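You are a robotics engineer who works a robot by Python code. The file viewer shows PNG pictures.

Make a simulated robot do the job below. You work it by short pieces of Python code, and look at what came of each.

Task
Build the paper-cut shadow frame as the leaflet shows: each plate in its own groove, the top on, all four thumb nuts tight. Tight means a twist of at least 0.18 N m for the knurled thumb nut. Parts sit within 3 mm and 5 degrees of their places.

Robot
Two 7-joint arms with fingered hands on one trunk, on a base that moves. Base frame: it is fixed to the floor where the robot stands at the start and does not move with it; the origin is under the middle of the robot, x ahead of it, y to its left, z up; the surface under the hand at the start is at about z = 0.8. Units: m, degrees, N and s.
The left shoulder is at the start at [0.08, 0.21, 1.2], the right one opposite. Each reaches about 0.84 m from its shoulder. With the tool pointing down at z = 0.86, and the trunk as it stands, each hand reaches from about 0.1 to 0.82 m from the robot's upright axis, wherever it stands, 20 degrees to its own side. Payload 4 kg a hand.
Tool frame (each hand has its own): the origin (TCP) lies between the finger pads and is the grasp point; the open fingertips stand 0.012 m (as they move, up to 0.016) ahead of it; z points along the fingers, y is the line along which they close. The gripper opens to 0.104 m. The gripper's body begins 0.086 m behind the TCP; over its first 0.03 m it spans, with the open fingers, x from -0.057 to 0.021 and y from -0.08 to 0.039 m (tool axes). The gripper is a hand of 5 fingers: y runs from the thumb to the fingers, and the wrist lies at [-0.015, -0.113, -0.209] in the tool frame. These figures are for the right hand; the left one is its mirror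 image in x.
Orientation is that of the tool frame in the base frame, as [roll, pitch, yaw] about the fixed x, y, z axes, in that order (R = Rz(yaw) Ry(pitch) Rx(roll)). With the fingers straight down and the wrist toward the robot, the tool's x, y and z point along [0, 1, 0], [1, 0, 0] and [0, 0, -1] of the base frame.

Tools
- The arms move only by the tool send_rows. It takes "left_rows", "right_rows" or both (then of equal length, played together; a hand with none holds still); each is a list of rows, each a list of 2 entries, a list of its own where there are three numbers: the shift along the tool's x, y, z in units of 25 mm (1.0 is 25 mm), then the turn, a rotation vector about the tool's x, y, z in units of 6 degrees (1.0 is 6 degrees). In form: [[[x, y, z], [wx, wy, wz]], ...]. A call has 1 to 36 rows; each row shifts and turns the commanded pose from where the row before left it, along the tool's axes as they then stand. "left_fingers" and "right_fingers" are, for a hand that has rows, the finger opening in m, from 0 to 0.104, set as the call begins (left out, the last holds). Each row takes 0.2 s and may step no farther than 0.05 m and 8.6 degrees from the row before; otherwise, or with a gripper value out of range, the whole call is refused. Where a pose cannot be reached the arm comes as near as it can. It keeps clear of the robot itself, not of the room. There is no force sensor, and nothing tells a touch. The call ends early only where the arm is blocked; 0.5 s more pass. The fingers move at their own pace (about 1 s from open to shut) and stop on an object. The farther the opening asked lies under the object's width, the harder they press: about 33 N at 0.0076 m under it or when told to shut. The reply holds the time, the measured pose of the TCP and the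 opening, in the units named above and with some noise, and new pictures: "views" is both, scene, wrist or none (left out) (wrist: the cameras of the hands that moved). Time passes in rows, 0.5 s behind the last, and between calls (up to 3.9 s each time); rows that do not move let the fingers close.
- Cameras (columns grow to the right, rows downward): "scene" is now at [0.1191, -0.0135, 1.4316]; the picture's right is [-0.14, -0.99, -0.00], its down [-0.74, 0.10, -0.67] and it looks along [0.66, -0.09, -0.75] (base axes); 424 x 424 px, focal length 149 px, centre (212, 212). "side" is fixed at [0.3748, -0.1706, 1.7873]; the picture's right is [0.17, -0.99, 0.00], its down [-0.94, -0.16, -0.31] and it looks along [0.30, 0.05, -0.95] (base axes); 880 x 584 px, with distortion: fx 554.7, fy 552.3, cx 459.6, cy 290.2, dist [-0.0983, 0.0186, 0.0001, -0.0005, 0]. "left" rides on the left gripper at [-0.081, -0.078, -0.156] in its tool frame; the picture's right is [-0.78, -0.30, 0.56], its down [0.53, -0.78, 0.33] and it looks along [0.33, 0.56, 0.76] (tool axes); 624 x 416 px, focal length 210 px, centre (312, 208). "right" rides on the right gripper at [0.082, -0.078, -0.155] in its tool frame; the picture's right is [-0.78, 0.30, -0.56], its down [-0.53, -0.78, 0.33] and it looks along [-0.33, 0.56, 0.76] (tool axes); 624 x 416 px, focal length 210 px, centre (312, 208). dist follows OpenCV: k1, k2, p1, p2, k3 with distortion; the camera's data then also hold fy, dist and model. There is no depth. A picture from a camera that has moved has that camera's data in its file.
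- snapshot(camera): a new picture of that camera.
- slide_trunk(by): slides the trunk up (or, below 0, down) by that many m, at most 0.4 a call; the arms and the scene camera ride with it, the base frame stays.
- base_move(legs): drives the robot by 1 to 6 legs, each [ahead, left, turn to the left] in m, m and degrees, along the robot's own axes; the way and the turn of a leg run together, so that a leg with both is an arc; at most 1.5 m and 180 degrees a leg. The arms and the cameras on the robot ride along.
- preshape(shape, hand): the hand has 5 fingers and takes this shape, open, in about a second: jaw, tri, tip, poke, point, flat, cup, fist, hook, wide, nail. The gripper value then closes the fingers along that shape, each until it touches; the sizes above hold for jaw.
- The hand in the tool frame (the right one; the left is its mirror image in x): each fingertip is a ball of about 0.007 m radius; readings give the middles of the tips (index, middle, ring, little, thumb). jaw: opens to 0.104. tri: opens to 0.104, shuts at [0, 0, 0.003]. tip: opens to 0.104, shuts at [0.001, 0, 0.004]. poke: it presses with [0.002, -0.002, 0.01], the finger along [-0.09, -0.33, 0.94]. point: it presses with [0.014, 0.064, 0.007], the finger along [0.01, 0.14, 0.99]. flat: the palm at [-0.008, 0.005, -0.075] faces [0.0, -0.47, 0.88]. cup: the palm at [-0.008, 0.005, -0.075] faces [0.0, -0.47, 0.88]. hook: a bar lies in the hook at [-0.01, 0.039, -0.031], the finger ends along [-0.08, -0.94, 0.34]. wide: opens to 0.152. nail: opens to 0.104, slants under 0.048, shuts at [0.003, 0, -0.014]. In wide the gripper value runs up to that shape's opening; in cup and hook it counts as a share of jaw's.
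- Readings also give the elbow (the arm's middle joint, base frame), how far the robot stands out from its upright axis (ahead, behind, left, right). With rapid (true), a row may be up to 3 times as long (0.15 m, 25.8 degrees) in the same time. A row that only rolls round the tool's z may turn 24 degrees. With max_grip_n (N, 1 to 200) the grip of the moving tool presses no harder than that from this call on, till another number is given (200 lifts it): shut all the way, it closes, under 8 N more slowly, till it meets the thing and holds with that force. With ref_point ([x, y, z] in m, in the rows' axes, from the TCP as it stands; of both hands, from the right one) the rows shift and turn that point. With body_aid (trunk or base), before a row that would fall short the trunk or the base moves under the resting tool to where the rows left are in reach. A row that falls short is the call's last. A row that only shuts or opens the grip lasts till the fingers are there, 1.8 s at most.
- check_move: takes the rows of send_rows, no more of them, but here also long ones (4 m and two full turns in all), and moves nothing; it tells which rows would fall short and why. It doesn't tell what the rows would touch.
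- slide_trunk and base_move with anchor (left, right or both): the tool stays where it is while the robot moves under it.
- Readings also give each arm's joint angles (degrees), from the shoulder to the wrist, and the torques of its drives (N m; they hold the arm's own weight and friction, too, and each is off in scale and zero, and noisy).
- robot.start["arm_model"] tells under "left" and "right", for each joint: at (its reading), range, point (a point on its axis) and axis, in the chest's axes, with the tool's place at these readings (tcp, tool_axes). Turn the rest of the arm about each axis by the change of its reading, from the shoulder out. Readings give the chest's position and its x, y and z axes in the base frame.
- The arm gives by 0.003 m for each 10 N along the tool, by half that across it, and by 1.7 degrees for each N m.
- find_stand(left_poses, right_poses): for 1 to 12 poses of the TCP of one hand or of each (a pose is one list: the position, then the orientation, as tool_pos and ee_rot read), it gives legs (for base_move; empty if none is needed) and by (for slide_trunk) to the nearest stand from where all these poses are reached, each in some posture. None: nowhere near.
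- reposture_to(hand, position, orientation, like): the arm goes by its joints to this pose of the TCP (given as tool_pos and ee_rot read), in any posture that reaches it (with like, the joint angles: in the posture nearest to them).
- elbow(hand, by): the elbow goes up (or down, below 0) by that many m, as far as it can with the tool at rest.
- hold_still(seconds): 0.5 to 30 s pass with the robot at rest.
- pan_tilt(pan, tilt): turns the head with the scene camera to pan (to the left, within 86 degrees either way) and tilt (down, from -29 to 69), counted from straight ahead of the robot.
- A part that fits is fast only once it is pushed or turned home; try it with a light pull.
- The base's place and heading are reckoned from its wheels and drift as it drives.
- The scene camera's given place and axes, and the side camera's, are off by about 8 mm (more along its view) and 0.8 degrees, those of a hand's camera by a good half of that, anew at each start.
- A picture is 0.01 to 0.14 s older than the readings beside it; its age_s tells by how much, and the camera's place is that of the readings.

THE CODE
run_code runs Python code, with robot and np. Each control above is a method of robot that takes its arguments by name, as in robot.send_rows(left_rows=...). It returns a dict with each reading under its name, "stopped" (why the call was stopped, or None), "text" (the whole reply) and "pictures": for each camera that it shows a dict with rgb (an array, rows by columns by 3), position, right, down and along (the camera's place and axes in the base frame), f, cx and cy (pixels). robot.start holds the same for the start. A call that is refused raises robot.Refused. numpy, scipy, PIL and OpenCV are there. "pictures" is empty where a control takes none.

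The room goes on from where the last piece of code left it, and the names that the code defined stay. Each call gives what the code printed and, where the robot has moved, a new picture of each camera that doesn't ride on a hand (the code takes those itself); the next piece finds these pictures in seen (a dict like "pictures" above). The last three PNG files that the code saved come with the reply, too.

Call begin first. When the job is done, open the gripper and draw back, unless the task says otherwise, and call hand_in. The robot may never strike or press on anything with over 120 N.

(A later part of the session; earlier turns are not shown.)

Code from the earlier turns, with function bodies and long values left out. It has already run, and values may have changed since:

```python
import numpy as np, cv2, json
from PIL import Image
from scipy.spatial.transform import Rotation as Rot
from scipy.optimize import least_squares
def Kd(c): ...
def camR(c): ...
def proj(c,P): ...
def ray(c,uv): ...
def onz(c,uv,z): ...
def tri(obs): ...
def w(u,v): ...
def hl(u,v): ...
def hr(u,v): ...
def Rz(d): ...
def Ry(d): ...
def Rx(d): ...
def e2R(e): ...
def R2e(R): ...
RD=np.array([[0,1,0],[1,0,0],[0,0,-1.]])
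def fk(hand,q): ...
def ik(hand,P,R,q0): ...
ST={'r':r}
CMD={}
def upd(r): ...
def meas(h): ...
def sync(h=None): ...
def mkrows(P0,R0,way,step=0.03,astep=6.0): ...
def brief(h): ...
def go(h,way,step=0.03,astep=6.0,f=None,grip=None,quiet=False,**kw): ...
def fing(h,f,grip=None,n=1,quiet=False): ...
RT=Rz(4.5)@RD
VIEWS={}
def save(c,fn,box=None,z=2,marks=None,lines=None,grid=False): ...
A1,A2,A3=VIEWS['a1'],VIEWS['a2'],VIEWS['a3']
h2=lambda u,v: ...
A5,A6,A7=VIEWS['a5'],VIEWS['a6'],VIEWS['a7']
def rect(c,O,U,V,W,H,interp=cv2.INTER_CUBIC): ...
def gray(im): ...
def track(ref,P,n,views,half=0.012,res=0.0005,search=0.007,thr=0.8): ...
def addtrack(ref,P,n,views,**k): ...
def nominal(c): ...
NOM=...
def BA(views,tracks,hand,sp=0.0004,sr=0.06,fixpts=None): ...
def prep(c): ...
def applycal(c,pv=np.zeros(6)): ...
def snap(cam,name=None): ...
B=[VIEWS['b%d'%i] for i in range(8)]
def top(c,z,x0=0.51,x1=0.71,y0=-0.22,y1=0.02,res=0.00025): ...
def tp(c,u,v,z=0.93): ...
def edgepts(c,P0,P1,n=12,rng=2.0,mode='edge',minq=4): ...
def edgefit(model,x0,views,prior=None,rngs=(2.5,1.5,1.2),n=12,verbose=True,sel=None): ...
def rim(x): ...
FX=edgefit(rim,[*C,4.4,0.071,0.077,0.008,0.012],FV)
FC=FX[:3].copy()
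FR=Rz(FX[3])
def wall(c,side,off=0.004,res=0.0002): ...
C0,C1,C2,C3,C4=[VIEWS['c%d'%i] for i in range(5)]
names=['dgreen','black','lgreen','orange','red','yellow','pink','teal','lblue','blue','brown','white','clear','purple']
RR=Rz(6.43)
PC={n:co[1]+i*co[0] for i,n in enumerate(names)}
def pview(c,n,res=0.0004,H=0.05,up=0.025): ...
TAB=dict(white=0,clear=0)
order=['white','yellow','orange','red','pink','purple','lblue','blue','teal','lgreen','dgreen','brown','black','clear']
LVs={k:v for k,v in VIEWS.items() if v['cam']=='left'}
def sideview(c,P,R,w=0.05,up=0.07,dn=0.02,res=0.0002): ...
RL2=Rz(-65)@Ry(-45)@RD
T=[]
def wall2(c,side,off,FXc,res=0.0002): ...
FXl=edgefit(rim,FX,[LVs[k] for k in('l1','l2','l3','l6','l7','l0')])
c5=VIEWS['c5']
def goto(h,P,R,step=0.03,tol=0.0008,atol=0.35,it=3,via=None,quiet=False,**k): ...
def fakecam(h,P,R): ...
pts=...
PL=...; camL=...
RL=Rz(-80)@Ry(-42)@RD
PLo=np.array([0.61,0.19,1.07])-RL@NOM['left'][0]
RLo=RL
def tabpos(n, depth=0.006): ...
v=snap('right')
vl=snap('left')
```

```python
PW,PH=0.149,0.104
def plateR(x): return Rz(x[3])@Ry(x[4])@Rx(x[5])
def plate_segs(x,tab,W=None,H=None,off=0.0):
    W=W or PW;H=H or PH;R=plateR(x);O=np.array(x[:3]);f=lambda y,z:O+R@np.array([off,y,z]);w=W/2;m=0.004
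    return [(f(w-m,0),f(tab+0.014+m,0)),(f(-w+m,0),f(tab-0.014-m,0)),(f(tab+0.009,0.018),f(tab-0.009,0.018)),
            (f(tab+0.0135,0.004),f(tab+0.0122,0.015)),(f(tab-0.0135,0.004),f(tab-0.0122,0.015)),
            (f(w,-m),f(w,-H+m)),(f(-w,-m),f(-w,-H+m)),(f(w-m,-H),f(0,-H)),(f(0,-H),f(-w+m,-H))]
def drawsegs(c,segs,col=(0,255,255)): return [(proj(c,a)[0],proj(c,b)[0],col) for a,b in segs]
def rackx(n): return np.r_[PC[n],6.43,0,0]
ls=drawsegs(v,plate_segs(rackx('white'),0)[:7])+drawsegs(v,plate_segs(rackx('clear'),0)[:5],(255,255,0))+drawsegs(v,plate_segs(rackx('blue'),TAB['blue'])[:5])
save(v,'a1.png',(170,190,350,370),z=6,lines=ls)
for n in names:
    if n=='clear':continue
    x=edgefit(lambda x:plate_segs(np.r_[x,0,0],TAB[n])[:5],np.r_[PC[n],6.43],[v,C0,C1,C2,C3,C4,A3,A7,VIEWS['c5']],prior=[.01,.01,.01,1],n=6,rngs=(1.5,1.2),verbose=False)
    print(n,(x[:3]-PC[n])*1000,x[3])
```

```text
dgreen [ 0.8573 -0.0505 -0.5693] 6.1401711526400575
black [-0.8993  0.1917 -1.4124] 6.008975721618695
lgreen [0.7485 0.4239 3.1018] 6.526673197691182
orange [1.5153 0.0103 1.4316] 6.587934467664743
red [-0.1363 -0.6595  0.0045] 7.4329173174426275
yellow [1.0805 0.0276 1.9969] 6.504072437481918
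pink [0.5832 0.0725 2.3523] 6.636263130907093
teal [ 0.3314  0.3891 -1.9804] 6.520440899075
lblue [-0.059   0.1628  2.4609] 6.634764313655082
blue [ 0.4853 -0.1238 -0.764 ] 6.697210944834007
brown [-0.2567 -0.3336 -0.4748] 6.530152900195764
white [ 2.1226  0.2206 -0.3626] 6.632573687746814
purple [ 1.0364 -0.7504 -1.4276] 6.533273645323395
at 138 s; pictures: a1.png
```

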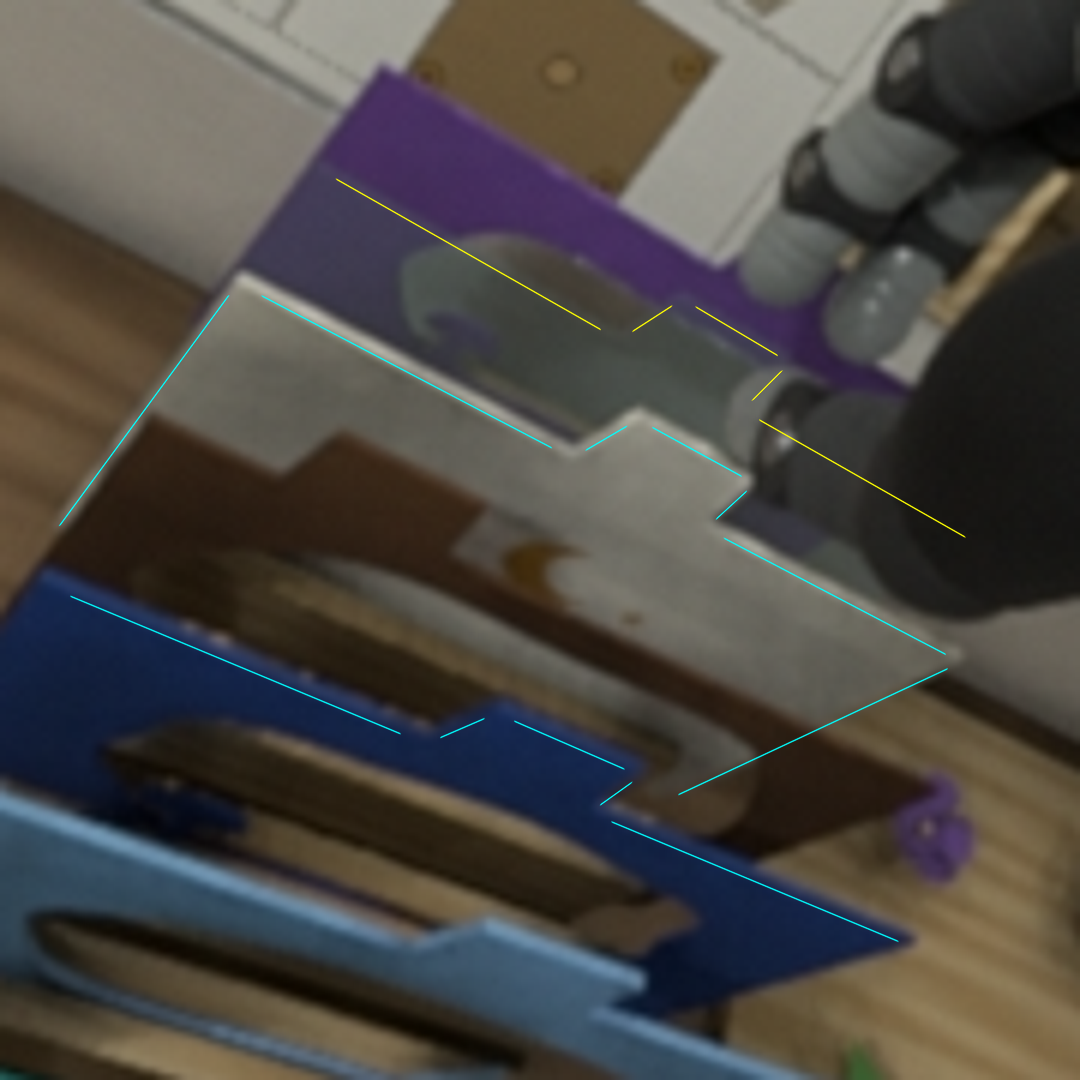

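```python
for n in names: PC[n]=PC[n]+RR@np.array([0.0006,0,0.0004])
G=np.array([0,-0.0003,0.0035])
def tcp_for(Pg,R): return np.array(Pg)-R@G
Rg=Rz(6.43)@Ry(-18)@RD
Pg=tabpos('white',0.0075)+RR@np.array([-0.001,0,0])
goto('right',tcp_for(Pg+[0,0,0.018],Rg),Rg,step=0.01)
goto('right',tcp_for(Pg,Rg),Rg,step=0.004,it=1)
v=snap('right');print(v['Pt']+v['Rt']@G-Pg)
ls=drawsegs(v,plate_segs(rackx('white'),0)[:7])+drawsegs(v,plate_segs(rackx('clear'),0)[:5],(255,255,0))
save(v,'a1.png',(220,180,360,320),z=7,lines=ls);vl=snap('left');save(vl,'a2.png',(270,130,390,250),z=8)
```

```text
2 right t=140.7 P=[ 0.8671 -0.3372  0.9904] e=[161.8, -0.1, 96.5] err(mm)=[0.3 1.5 0.1] [ 0.1 -0.2  0.1] w=0.0077 q=[59.0, 36.4, -64.4, 74.7, 33.0, -36.6, -0.6] chest z=1.3743
0 right t=142.7 P=[ 0.8661 -0.3393  0.972 ] e=[162.0, -0.1, 96.4] err(mm)=[-0.7 -0.6 -0.3] [ 0.1  0.  -0. ] w=0.0077 q=[58.7, 35.7, -64.7, 71.7, 34.0, -33.7, -2.4] chest z=1.3743
[ 0.0005 -0.0008 -0.0004]
at 143 s; pictures: scene, side, a1.png, a2.png
```

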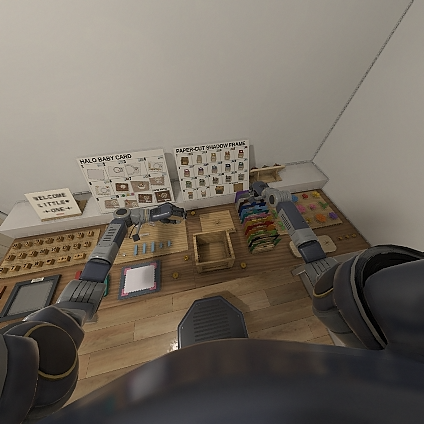

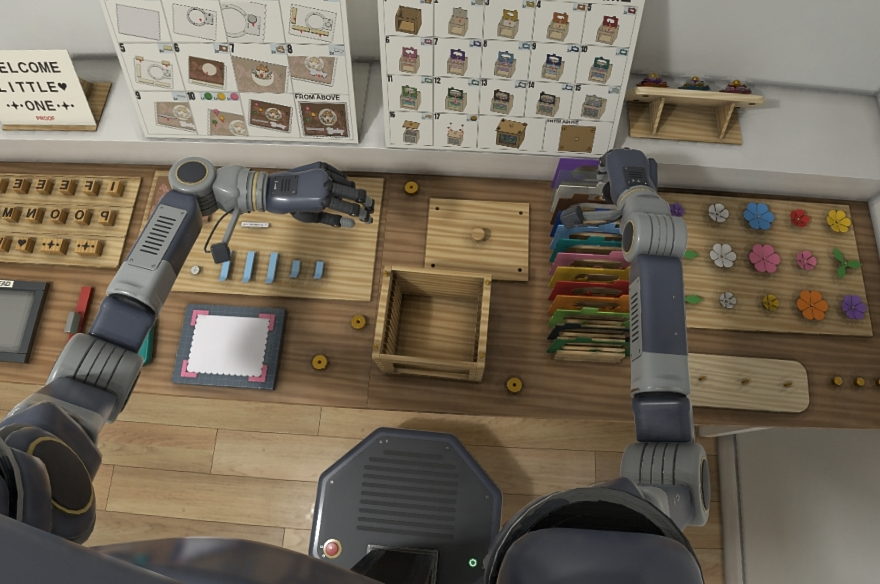

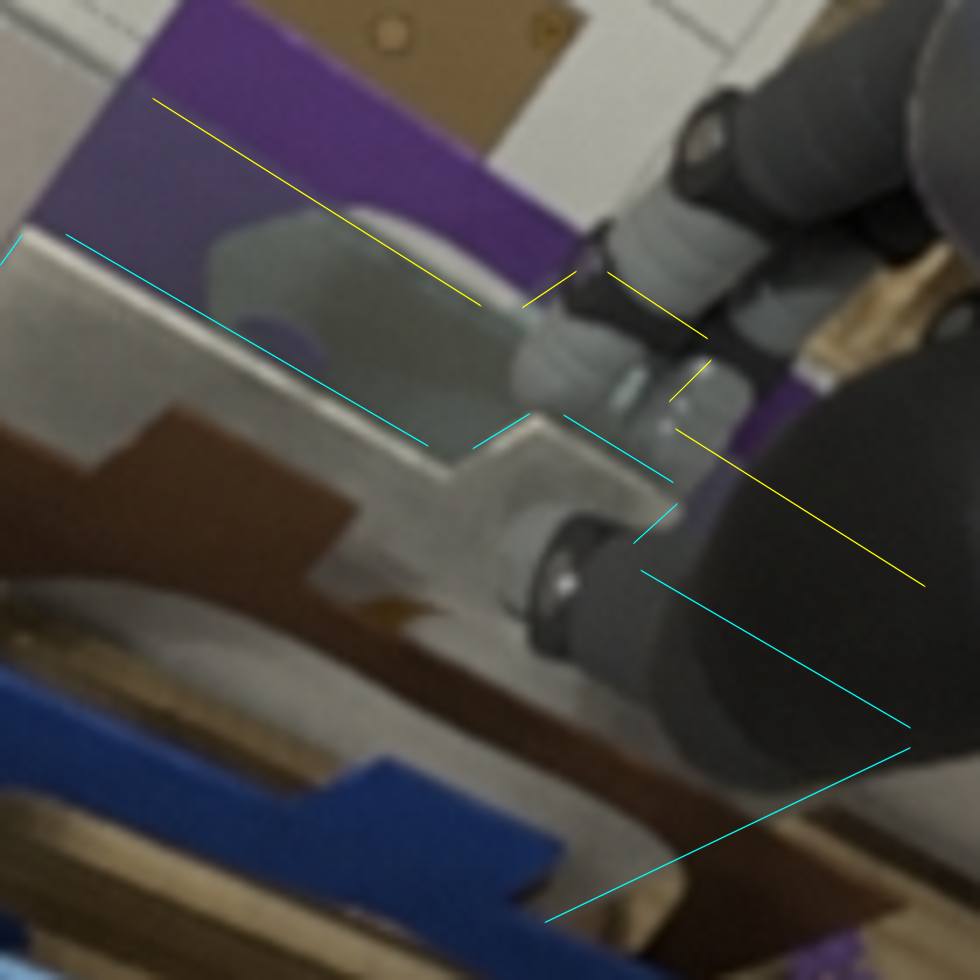

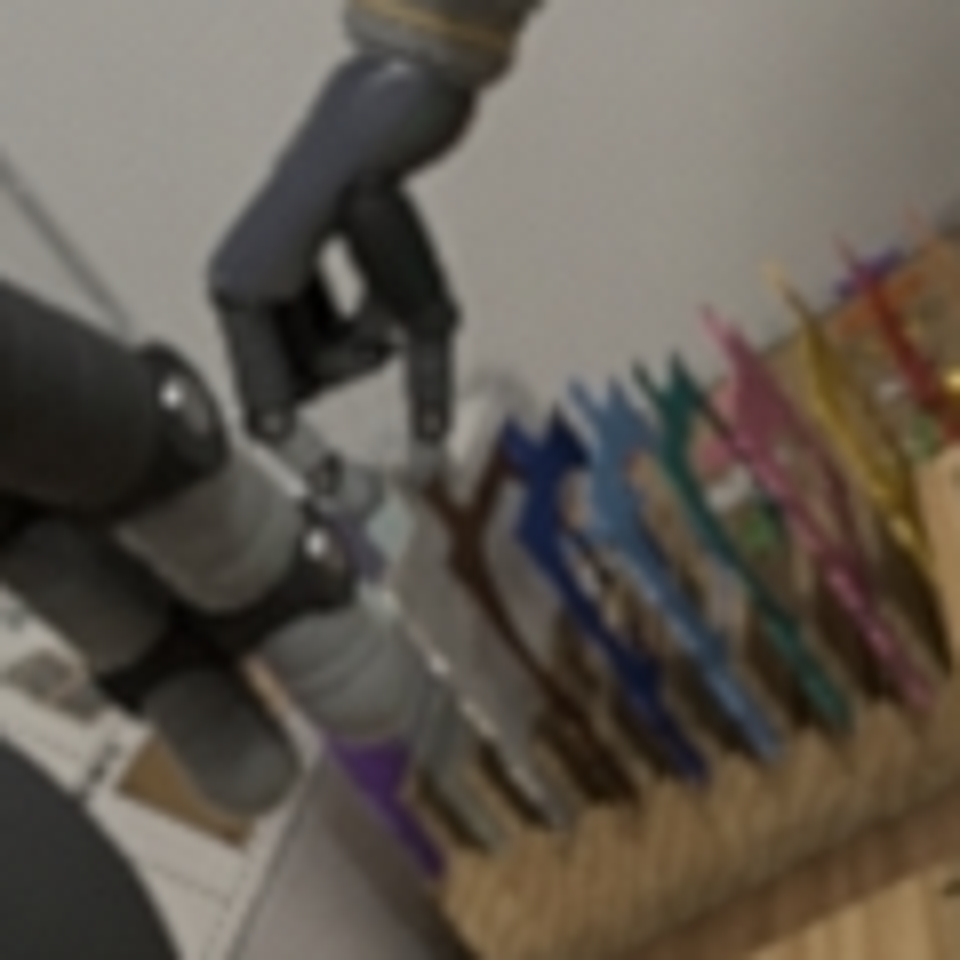

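```python
fing('right',0.0,grip=14,n=1)
v=snap('right');Aa=save(v,None,(220,180,360,320),z=6)
R1=Rz(6.43)@Ry(-4)@RD
Pg=Pg+RR@np.array([0.0005,0,0])
go('right',[(tcp_for(Pg+[0,0,0.006],Rg),Rg,0.003),(tcp_for(Pg+[0,0,0.014],R1),R1,0.003)],astep=3);print(ST['r']['right_fingertips'])
v=snap('right');Ab=save(v,None,(220,180,360,320),z=6)
Image.fromarray(np.hstack([Aa,Ab])).save('a1.png')
vl=snap('left');save(vl,'a2.png',(270,130,390,250),z=8)
```

```text
right t=143.6 P=[ 0.8667 -0.3408  0.9705] e=[162.0, -0.2, 96.4] err(mm)=[-0.1 -2.1 -1.8] [ 0.2  0.  -0. ] w=0.0 q=[58.6, 35.7, -64.7, 71.5, 34.0, -33.7, -2.4] chest z=1.3743 [[0.0084, 0.0071, 0.0034], [-0.0088, 0.0069, 0.0036], [-0.025, -0.0065, -0.0577], [-0.0361, -0.0078, -0.0642], [-0.0006, -0.0056, 0.0029]]
right t=145.7 P=[ 0.869  -0.3396  0.9859] e=[176.1, 0.1, 96.3] err(mm)=[ 0.8 -1.  -0.5] [-0.1  0.1 -0.1] w=0.0 q=[50.2, 46.3, -62.0, 67.1, 37.5, -51.5, 3.4] chest z=1.3743
[[0.009, 0.0056, 0.0044], [-0.0093, 0.0066, 0.0027], [-0.0249, -0.0043, -0.0647], [-0.0374, -0.0057, -0.0695], [-0.0006, -0.0056, 0.0029]]
at 146 s; pictures: scene, side, a1.png, a2.png
```

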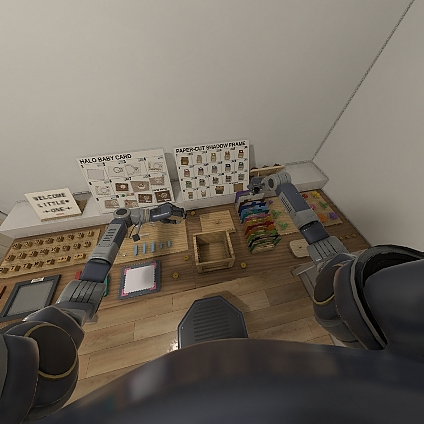

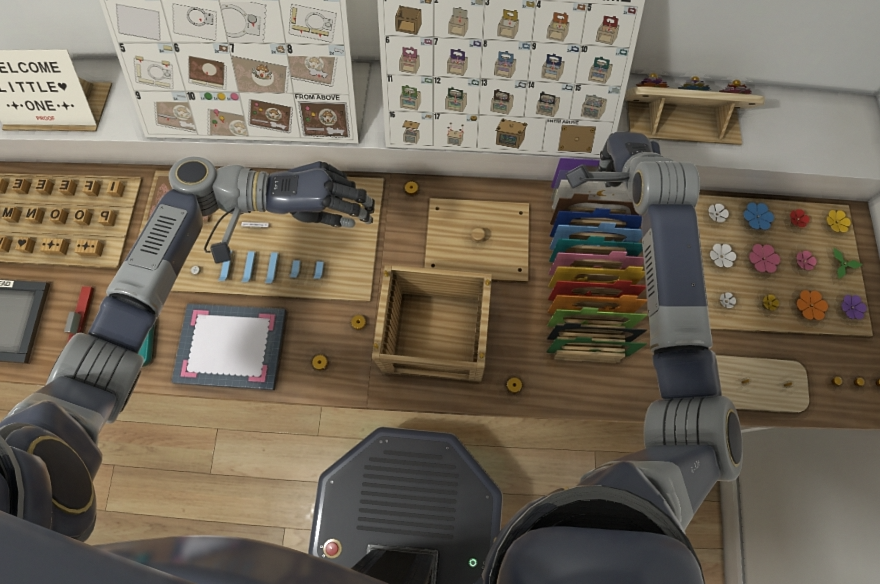

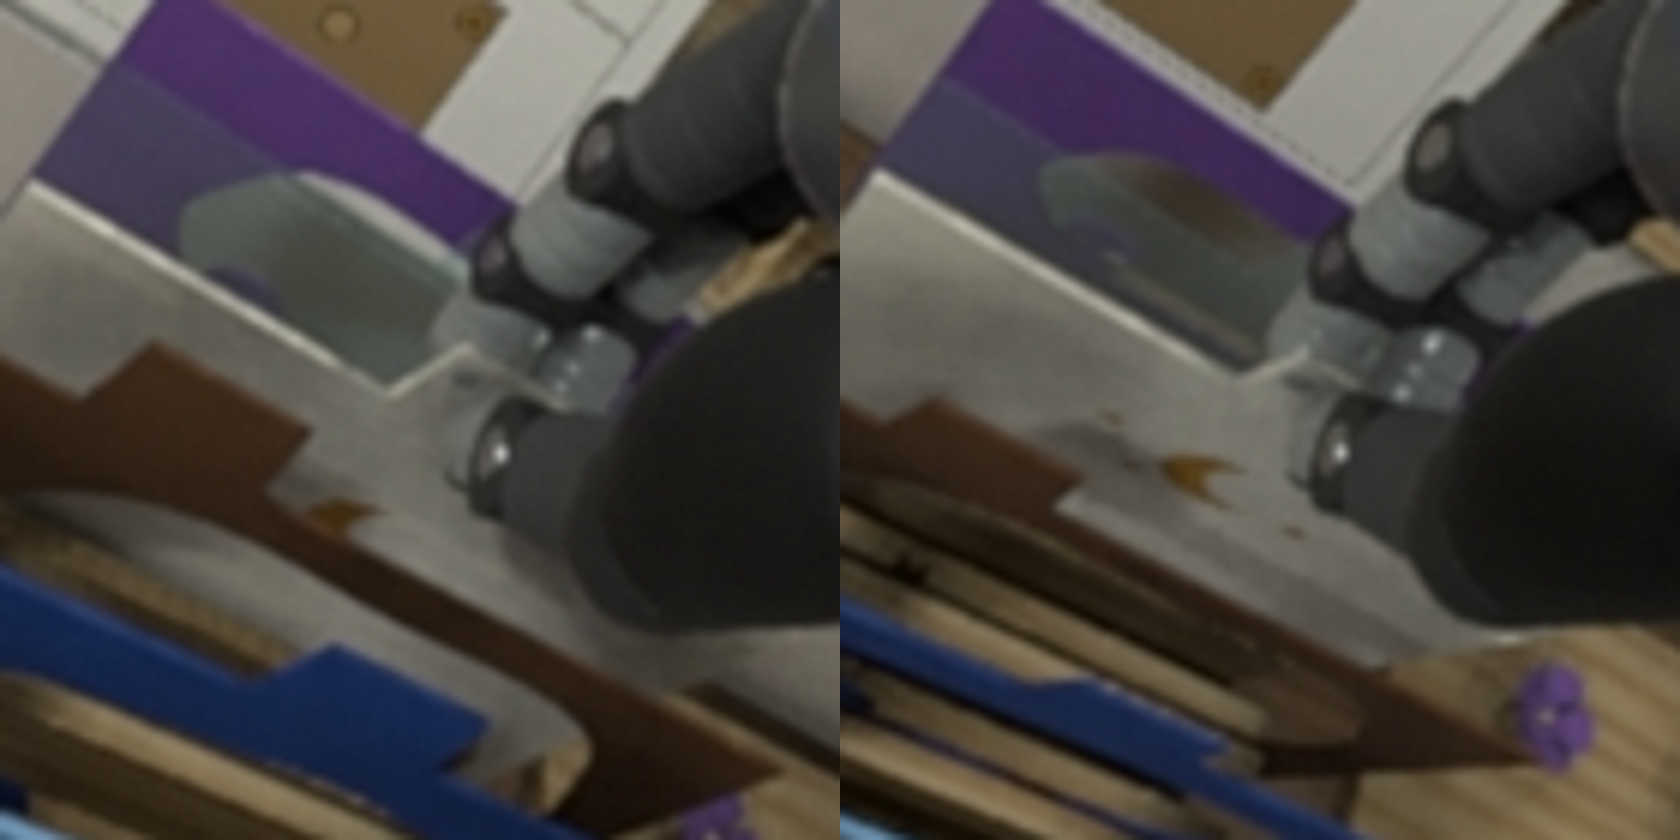

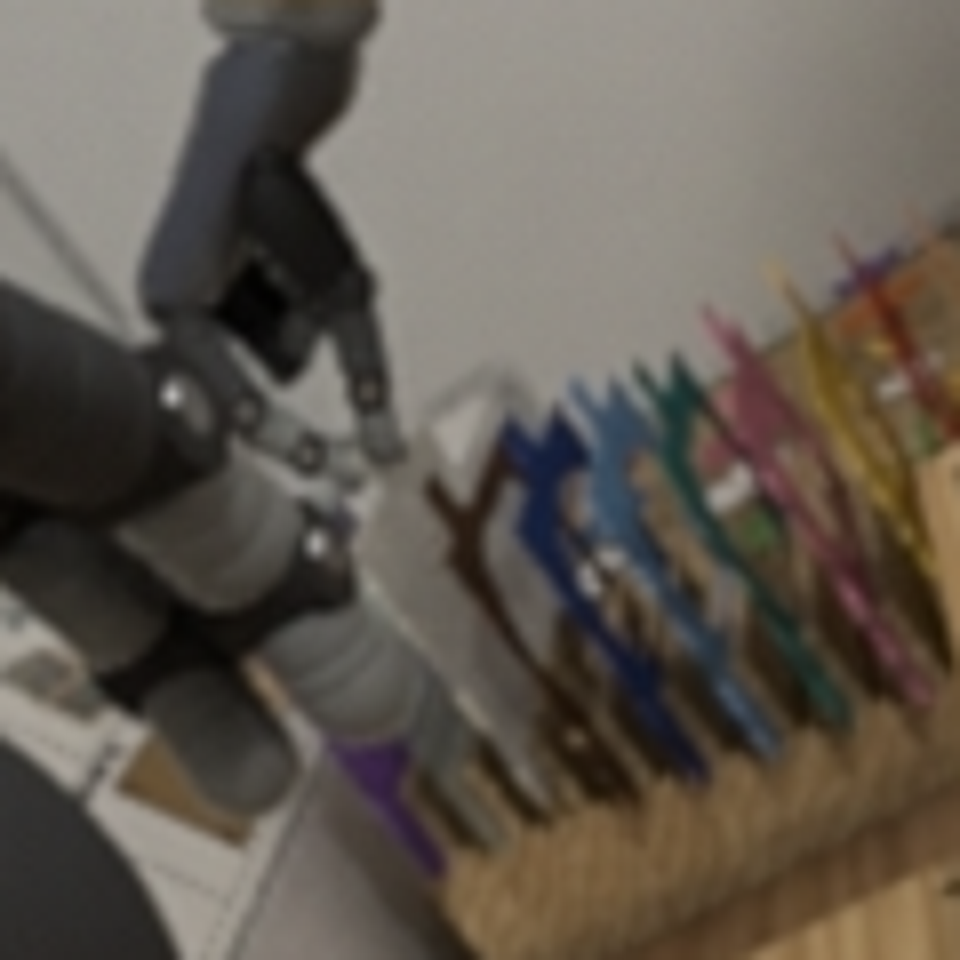

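```python
go('right',[(tcp_for(Pg+[0,0,0.05],R1),R1,0.006),(tcp_for(Pg+[0,0,0.15],R1),R1,0.012)]);print(ST['r']['right_fingertips'])
v=snap('right');Pt=v['Pt']+v['Rt']@G
x0=np.r_[Pt+[0,0,-0.0105],6.43,0,0]
save(v,'a1.png',(180,180,400,400),z=5,lines=drawsegs(v,plate_segs(x0,0)))
vl=snap('left');save(vl,'a2.png',(230,70,390,230),z=6,lines=drawsegs(vl,plate_segs(x0,0)))
```

```text
right t=149.1 P=[ 0.8682 -0.34    1.1222] e=[176.0, -0.1, 96.3] err(mm)=[ 0.  -1.4 -0.2] [ 0.1  0.  -0.1] w=0.0 q=[50.4, 58.7, -57.2, 78.1, 43.6, -69.6, 9.1] chest z=1.3742
[[0.009, 0.0056, 0.0044], [-0.0093, 0.0066, 0.0027], [-0.0249, -0.0043, -0.0647], [-0.0374, -0.0057, -0.0695], [-0.001, -0.005, 0.0036]]
at 149 s; pictures: scene, side, a1.png, a2.png
```

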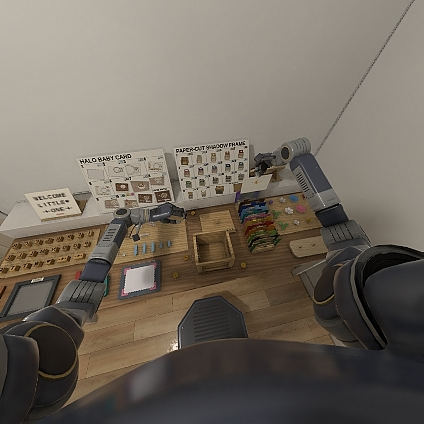

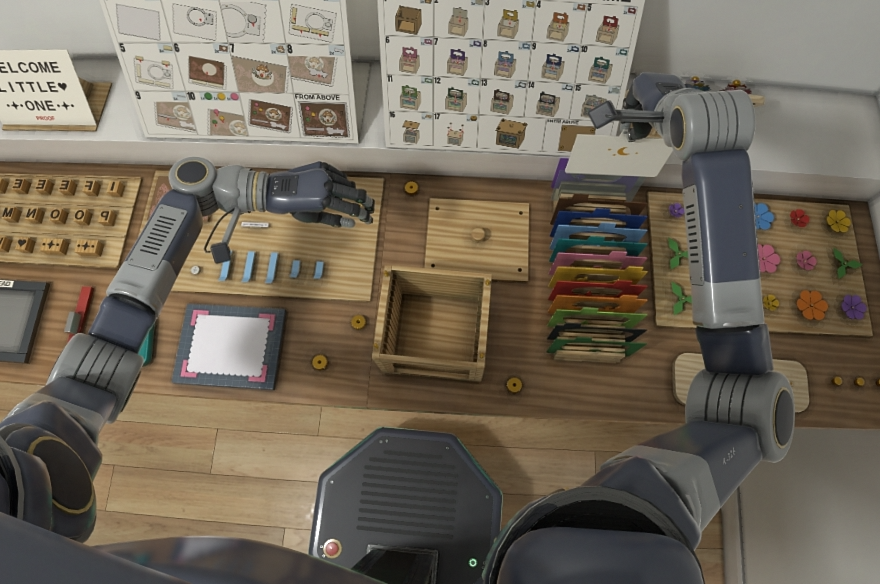

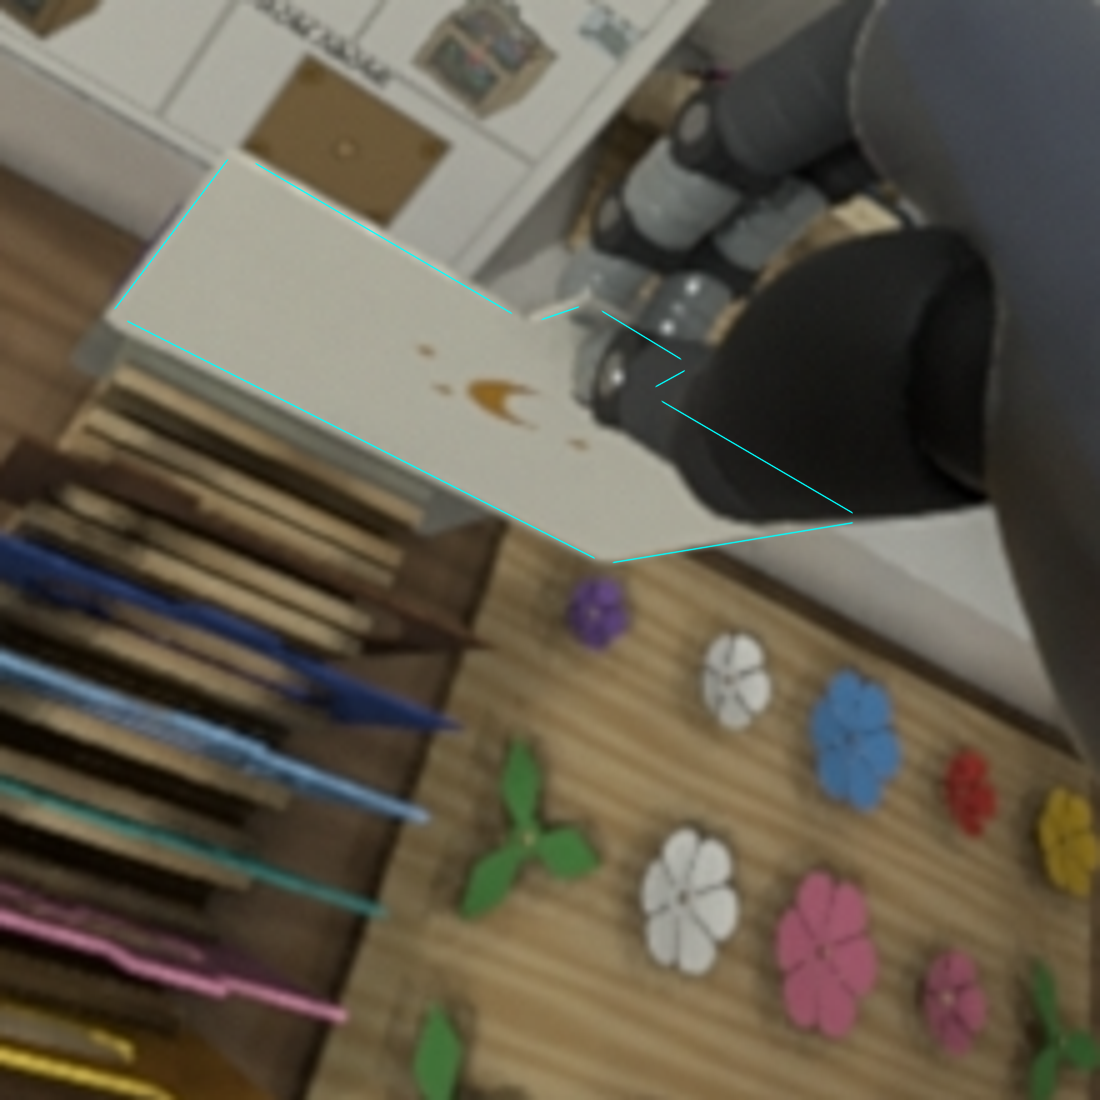

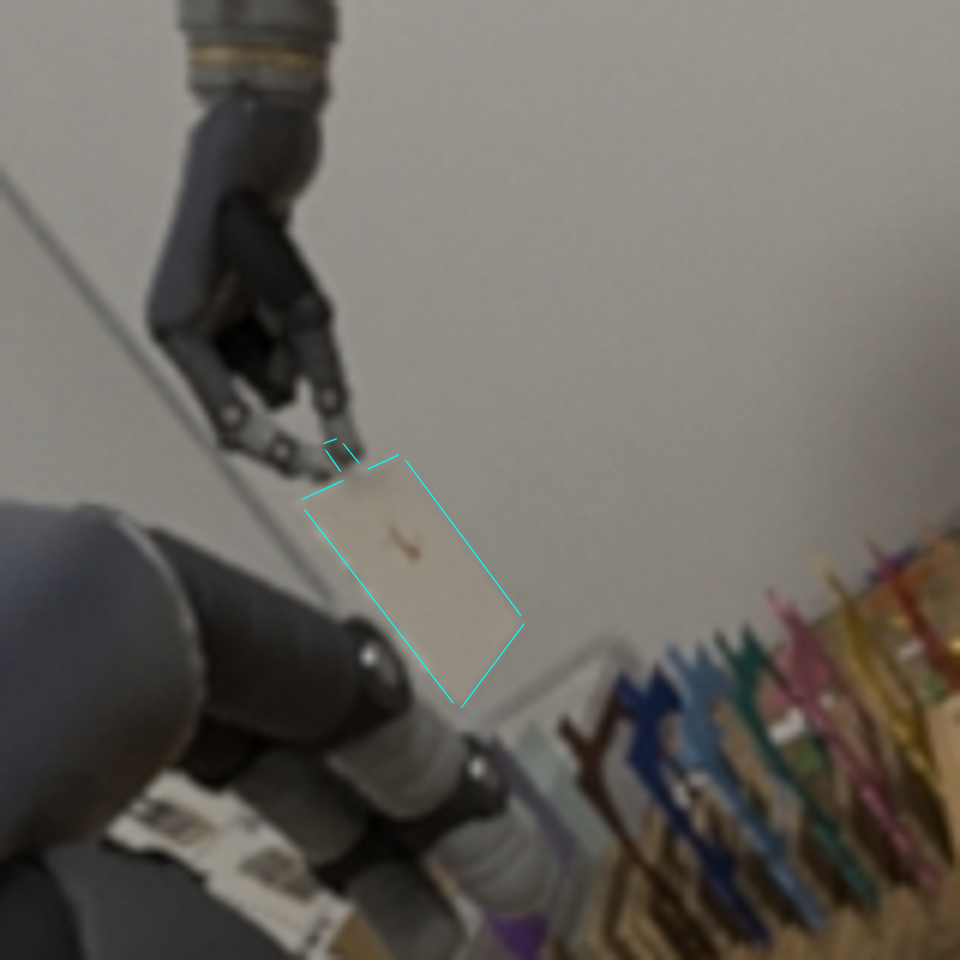

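```python
TH=0.002
def T4(P,R): M=np.eye(4);M[:3,:3]=R;M[:3,3]=P;return M
def x2T(x): return T4(x[:3],plateR(x))
def T2x(T):
    y,p_,r_=Rot.from_matrix(T[:3,:3]).as_euler('ZYX',degrees=True);return np.r_[T[:3,3],y,p_,r_]
HOLD={'T':np.linalg.inv(T4(v['Pt'],v['Rt']))@x2T(x0),'n':'white'}
def groove(n): return 0.0648-order.index(n)*0.00997
def plate_target(n,h,FXc=None,dx=0,dy=0,yaw=0,pitch=0,roll=0):
    """plate pose with the middle of its bottom edge h over the rim, over its groove"""
    FXc=FX if FXc is None else FXc
    Rf=Rz(FXc[3]);R=Rf@Rz(yaw)@Ry(pitch)@Rx(roll);Bm=FXc[:3]+Rf@np.array([groove(n)+dx,dy,h])
    return T4(Bm+R@np.array([0,0,PH]),R)
def tool_for(Tp):
    T=Tp@np.linalg.inv(HOLD['T']);return T[:3,3],T[:3,:3]
P1,R1=tool_for(plate_target('white',0.06));P2,R2=tool_for(plate_target('white',0.015))
go('right',[(np.r_[0.80,-0.28,1.125],None),(P1,R1)],step=0.025)
goto('right',P2,R2,step=0.012)
v=snap('right');vl=snap('left')
xp=T2x(T4(v['Pt'],v['Rt'])@HOLD['T'])
save(v,'a1.png',(100,130,400,400),z=4,lines=drawsegs(v,plate_segs(xp,0))+drawsegs(v,rim(FX),(255,0,255)))
save(vl,'a2.png',(300,0,624,260),z=4,lines=drawsegs(vl,plate_segs(xp,0))+drawsegs(vl,rim(FXl),(255,0,255)))
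```

```text
right t=152.5 P=[ 0.667  -0.0887  1.1173] e=[176.3, 0.0, 94.1] err(mm)=[-1.3 -0.2  1.6] [-0.1  0.3 -0.2] w=0.0 q=[27.2, 44.7, -73.2, 117.0, 11.6, -102.0, 57.5] chest z=1.3756
2 right t=155.6 P=[ 0.6682 -0.0872  1.0712] e=[176.7, 0.1, 94.4] err(mm)=[-0.1  1.3  0.5] [-0.2  0.6  0.1] w=0.0 q=[33.0, 38.7, -81.4, 113.9, 5.7, -93.9, 57.2] chest z=1.3753
at 156 s; pictures: scene, side, a1.png, a2.png
```

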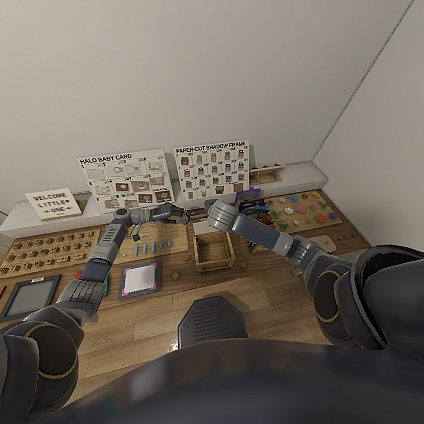

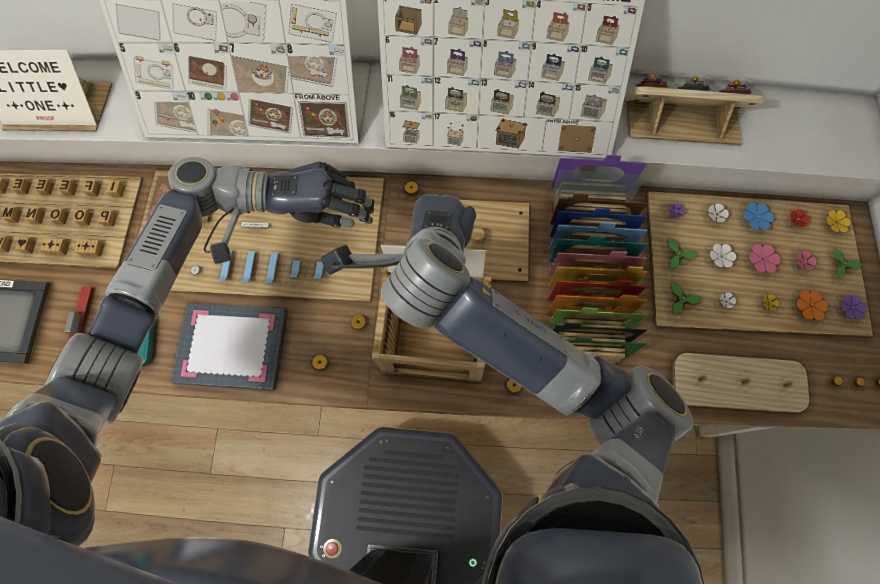

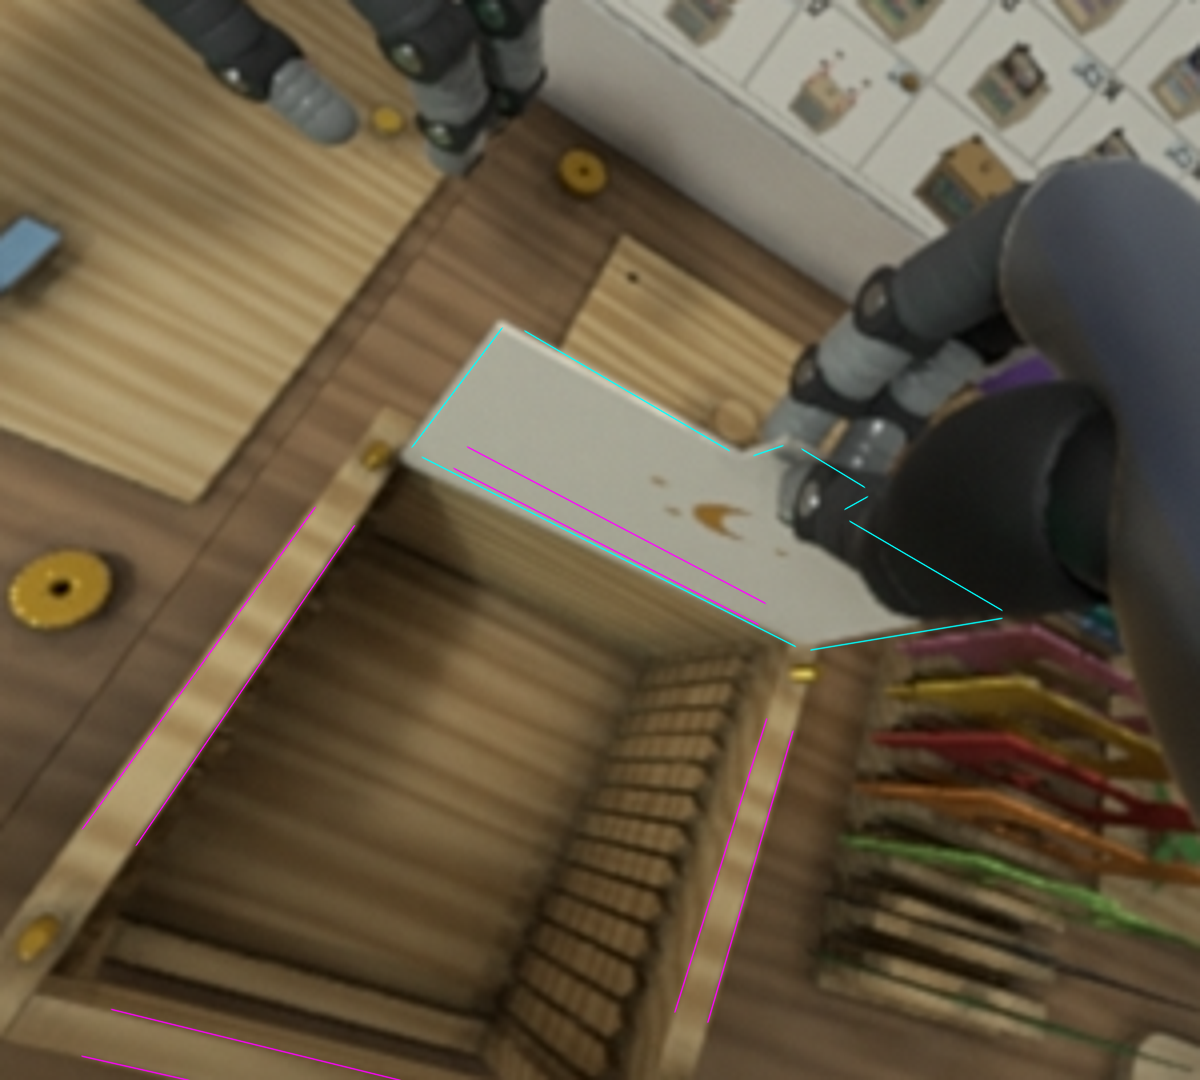

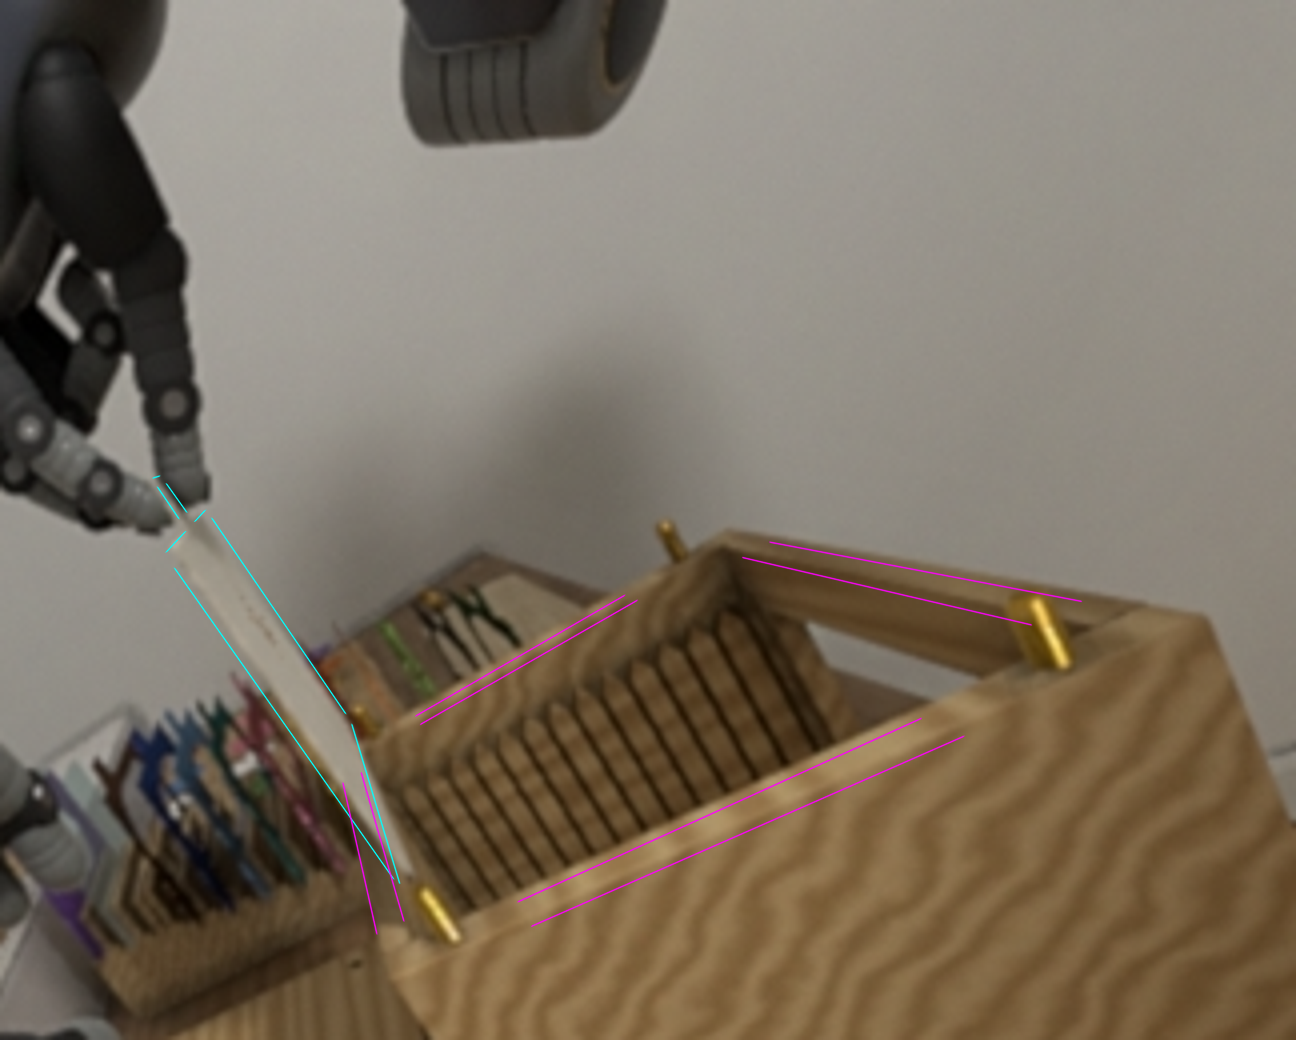

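```python
def plate_sil(x,tab,c,W=None,H=None):
    W=W or PW;H=H or PH;R=plateR(x);O=np.array(x[:3]);cl=R.T@(c['position']-O);sgn=np.sign(cl[0]) # near face at sgn*TH/2
    w=W/2;m=0.005
    E=[((w-m,0),(tab+0.014+m,0),(0,1)),((-w+m,0),(tab-0.014-m,0),(0,1)),((w,-m),(w,-H+m),(1,0)),((-w,-m),(-w,-H+m),(-1,0)),((w-m,-H),(0,-H),(0,-1)),((0,-H),(-w+m,-H),(0,-1))]
    out=[]
    for a,b,nn in E:
        o=(-sgn if (cl[1]-a[0])*nn[0]+(cl[2]-a[1])*nn[1]>0 else sgn)*TH/2
        out.append((O+R@np.array([o,*a]),O+R@np.array([o,*b])))
    return out
def plate_poly(x,c,grow=0.003):
    R=plateR(x);w=PW/2+grow
    return proj(c,[x[:3]+R@np.array([0,a,b]) for a,b in[(w,grow),(-w,grow),(-w,-PH-grow),(w,-PH-grow)]]).astype(np.float32)
def fit2(model,x0,views,prior,rngs=(3,2,1.3),n=14,mask=None,sig=0.25,minq=4):
    """model(x,c)->segs ; prior = 1 sigma"""
    x=np.array(x0,float);x0=x.copy()
    for rng in rngs:
        obs=[]
        for c in views:
            o=[(si,)+e for si,(P0,P1) in enumerate(model(x,c)) for e in edgepts(c,P0,P1,n,rng,minq=minq) if mask is None or mask(c,si,e[1])]
            if o: obs.append((c,np.array([e[0] for e in o]),np.array([e[1] for e in o]),np.array([e[2] for e in o]),np.array([e[3] for e in o])))
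        def res(x,pr=True):
            r=[]
            for c,si,s,uv,nr in obs:
                S=np.array(model(x,c));P=S[si,0]+(S[si,1]-S[si,0])*s[:,None]
                e=((proj(c,P)-uv)*nr).sum(1)/sig
                r.append(np.sign(e)*np.sqrt(np.log1p(e*e))*0.6 if pr else e*sig)
            if pr: r.append((x-x0)/np.array(prior))
            return np.concatenate(r)
        s=least_squares(res,x,x_scale=np.array(prior));x=s.x
    e=res(x,False);info=dict(n=len(e),inl=int((abs(e)<0.4).sum()),med=round(float(np.median(abs(e))),2),sd=np.sqrt(np.diag(np.linalg.inv(s.jac.T@s.jac))),obs=obs,e=e)
    return x,info
def rim2(x):
    R=Rz(x[3])@Ry(x[4])@Rx(x[5]);C=np.array(x[:3]);a,b,ta,tb=0.0699,0.076,0.0081,0.012;f=lambda u,v:C+R@np.array([u,v,0]);k=0.85
    return [(f(a,-b*k),f(a,b*k)),(f(-a,-b*k),f(-a,b*k)),(f(-a*.68,b),f(a*.68,b)),(f(-a*.68,-b),f(a*.68,-b)),
            (f(a+ta,-b*k),f(a+ta,b*k)),(f(-a-ta,-b*k),f(-a-ta,b*k)),(f(-a*.68,b+tb),f(a*.68,b+tb)),(f(-a*.68,-b-tb),f(a*.68,-b-tb))]
F6=np.r_[FX[:4],0,0]
def camfix(c,xp=None,init=None,prior=(.001,.001,.001,.15,.1,.1),rngs=(2.5,1.5,1.2)):
    """returns a copy of the camera, moved so that the frame lies at F6"""
    poly=plate_poly(xp,c,0.005) if xp is not None else None
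    mask=(lambda c,si,uv: cv2.pointPolygonTest(poly,(float(uv[0]),float(uv[1])),True)<-1.5) if xp is not None else None
    x,info=fit2(lambda x,c:rim2(x),F6 if init is None else init,[c],prior,rngs=rngs,mask=mask)
    D=x2T(F6)@np.linalg.inv(x2T(x));c2=dict(c);c2['position']=D[:3,:3]@c['position']+D[:3,3]
    c2['right'],c2['down'],c2['along']=camR(c)@D[:3,:3].T
    c2['Pt']=D[:3,:3]@c['Pt']+D[:3,3];c2['Rt']=D[:3,:3]@c['Rt'];c2['Fseen']=x;c2['D']=D;c2['info']=info
    return c2
def inframe(xp):
    """plate corners in frame coordinates (mm): bottom-left, bottom-right, top-left, top-right; x is off the groove"""
    Ti=np.linalg.inv(x2T(F6))@x2T(xp)
    Q=np.array([(Ti@np.array([0,a,b,1]))[:3] for a,b in[(PW/2,-PH),(-PW/2,-PH),(PW/2,0),(-PW/2,0)]]);Q[:,0]-=groove(HOLD['n']);return np.round(Q*1000,1)
v2=camfix(v,xp);print((v2['Fseen']-F6)*[1000,1000,1000,1,1,1],{k:v2['info'][k] for k in('n','inl','med','sd')})
vl2=camfix(vl,xp,init=np.r_[FXl[:4],0,0],prior=(.002,.002,.002,.2,.2,.2));print((vl2['Fseen']-F6)*[1000,1000,1000,1,1,1],{k:vl2['info'][k] for k in('n','inl','med','sd')})
xp0=T2x(T4(v2['Pt'],v2['Rt'])@HOLD['T'])
xa,ia=fit2(lambda x,c:plate_sil(x,0,c),xp0,[v2],(.001,.003,.002,2,3,2));print(xa,ia['n'],ia['inl'],ia['sd']);print(inframe(xa))
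xb,ib=fit2(lambda x,c:plate_sil(x[:6],0,c,x[6],x[7]),np.r_[xa,PW,PH],[v2,vl2],(.001,.003,.002,2,3,2,.002,.003));print(xb,ib['n'],ib['inl'],ib['sd']);print(inframe(xb[:6]))
save(v2,'a1.png',(170,190,350,310),z=8,lines=drawsegs(v2,plate_sil(xb[:6],0,v2,*xb[6:])),marks=ib['obs'][0][3])
save(vl2,'a2.png',(320,100,440,240),z=8,lines=drawsegs(vl2,plate_sil(xb[:6],0,vl2,*xb[6:]))+drawsegs(vl2,rim2(F6),(255,0,255)),marks=ib['obs'][1][3])
```

```text
[-0.2569 -0.0328  0.1386 -0.0294  0.0015  0.0005] {'n': 76, 'inl': 72, 'med': 0.12, 'sd': array([0.0001, 0.0001, 0.0003, 0.086 , 0.0981, 0.0982])}
[-0.3035 -1.5631  0.4967  0.2562 -0.0334 -0.0799] {'n': 90, 'inl': 76, 'med': 0.23, 'sd': array([0.0002, 0.0005, 0.0002, 0.1348, 0.1463, 0.0821])}
[ 0.6689 -0.086   1.0581  6.4866  1.2545 -0.2669] 49 49 [0.0007 0.0002 0.0014 0.2298 0.1853 0.2369]
[[ -4.1  76.3  16.1]
 [  1.3 -72.6  16.8]
 [ -1.9  76.9 120.1]
 [  3.5 -72.  120.8]]
[ 0.6676 -0.0861  1.0607  6.4513  0.5361 -0.0986  0.1488  0.1069] 134 117 [0.0002 0.0009 0.0001 0.0991 0.1344 0.1284 0.0018 0.0008]
[[ -4.1  76.7  19. ]
 [  1.2 -72.2  19.2]
 [ -3.1  76.9 123. ]
 [  2.2 -72.  123.2]]
at 156 s; pictures: a1.png, a2.png
```

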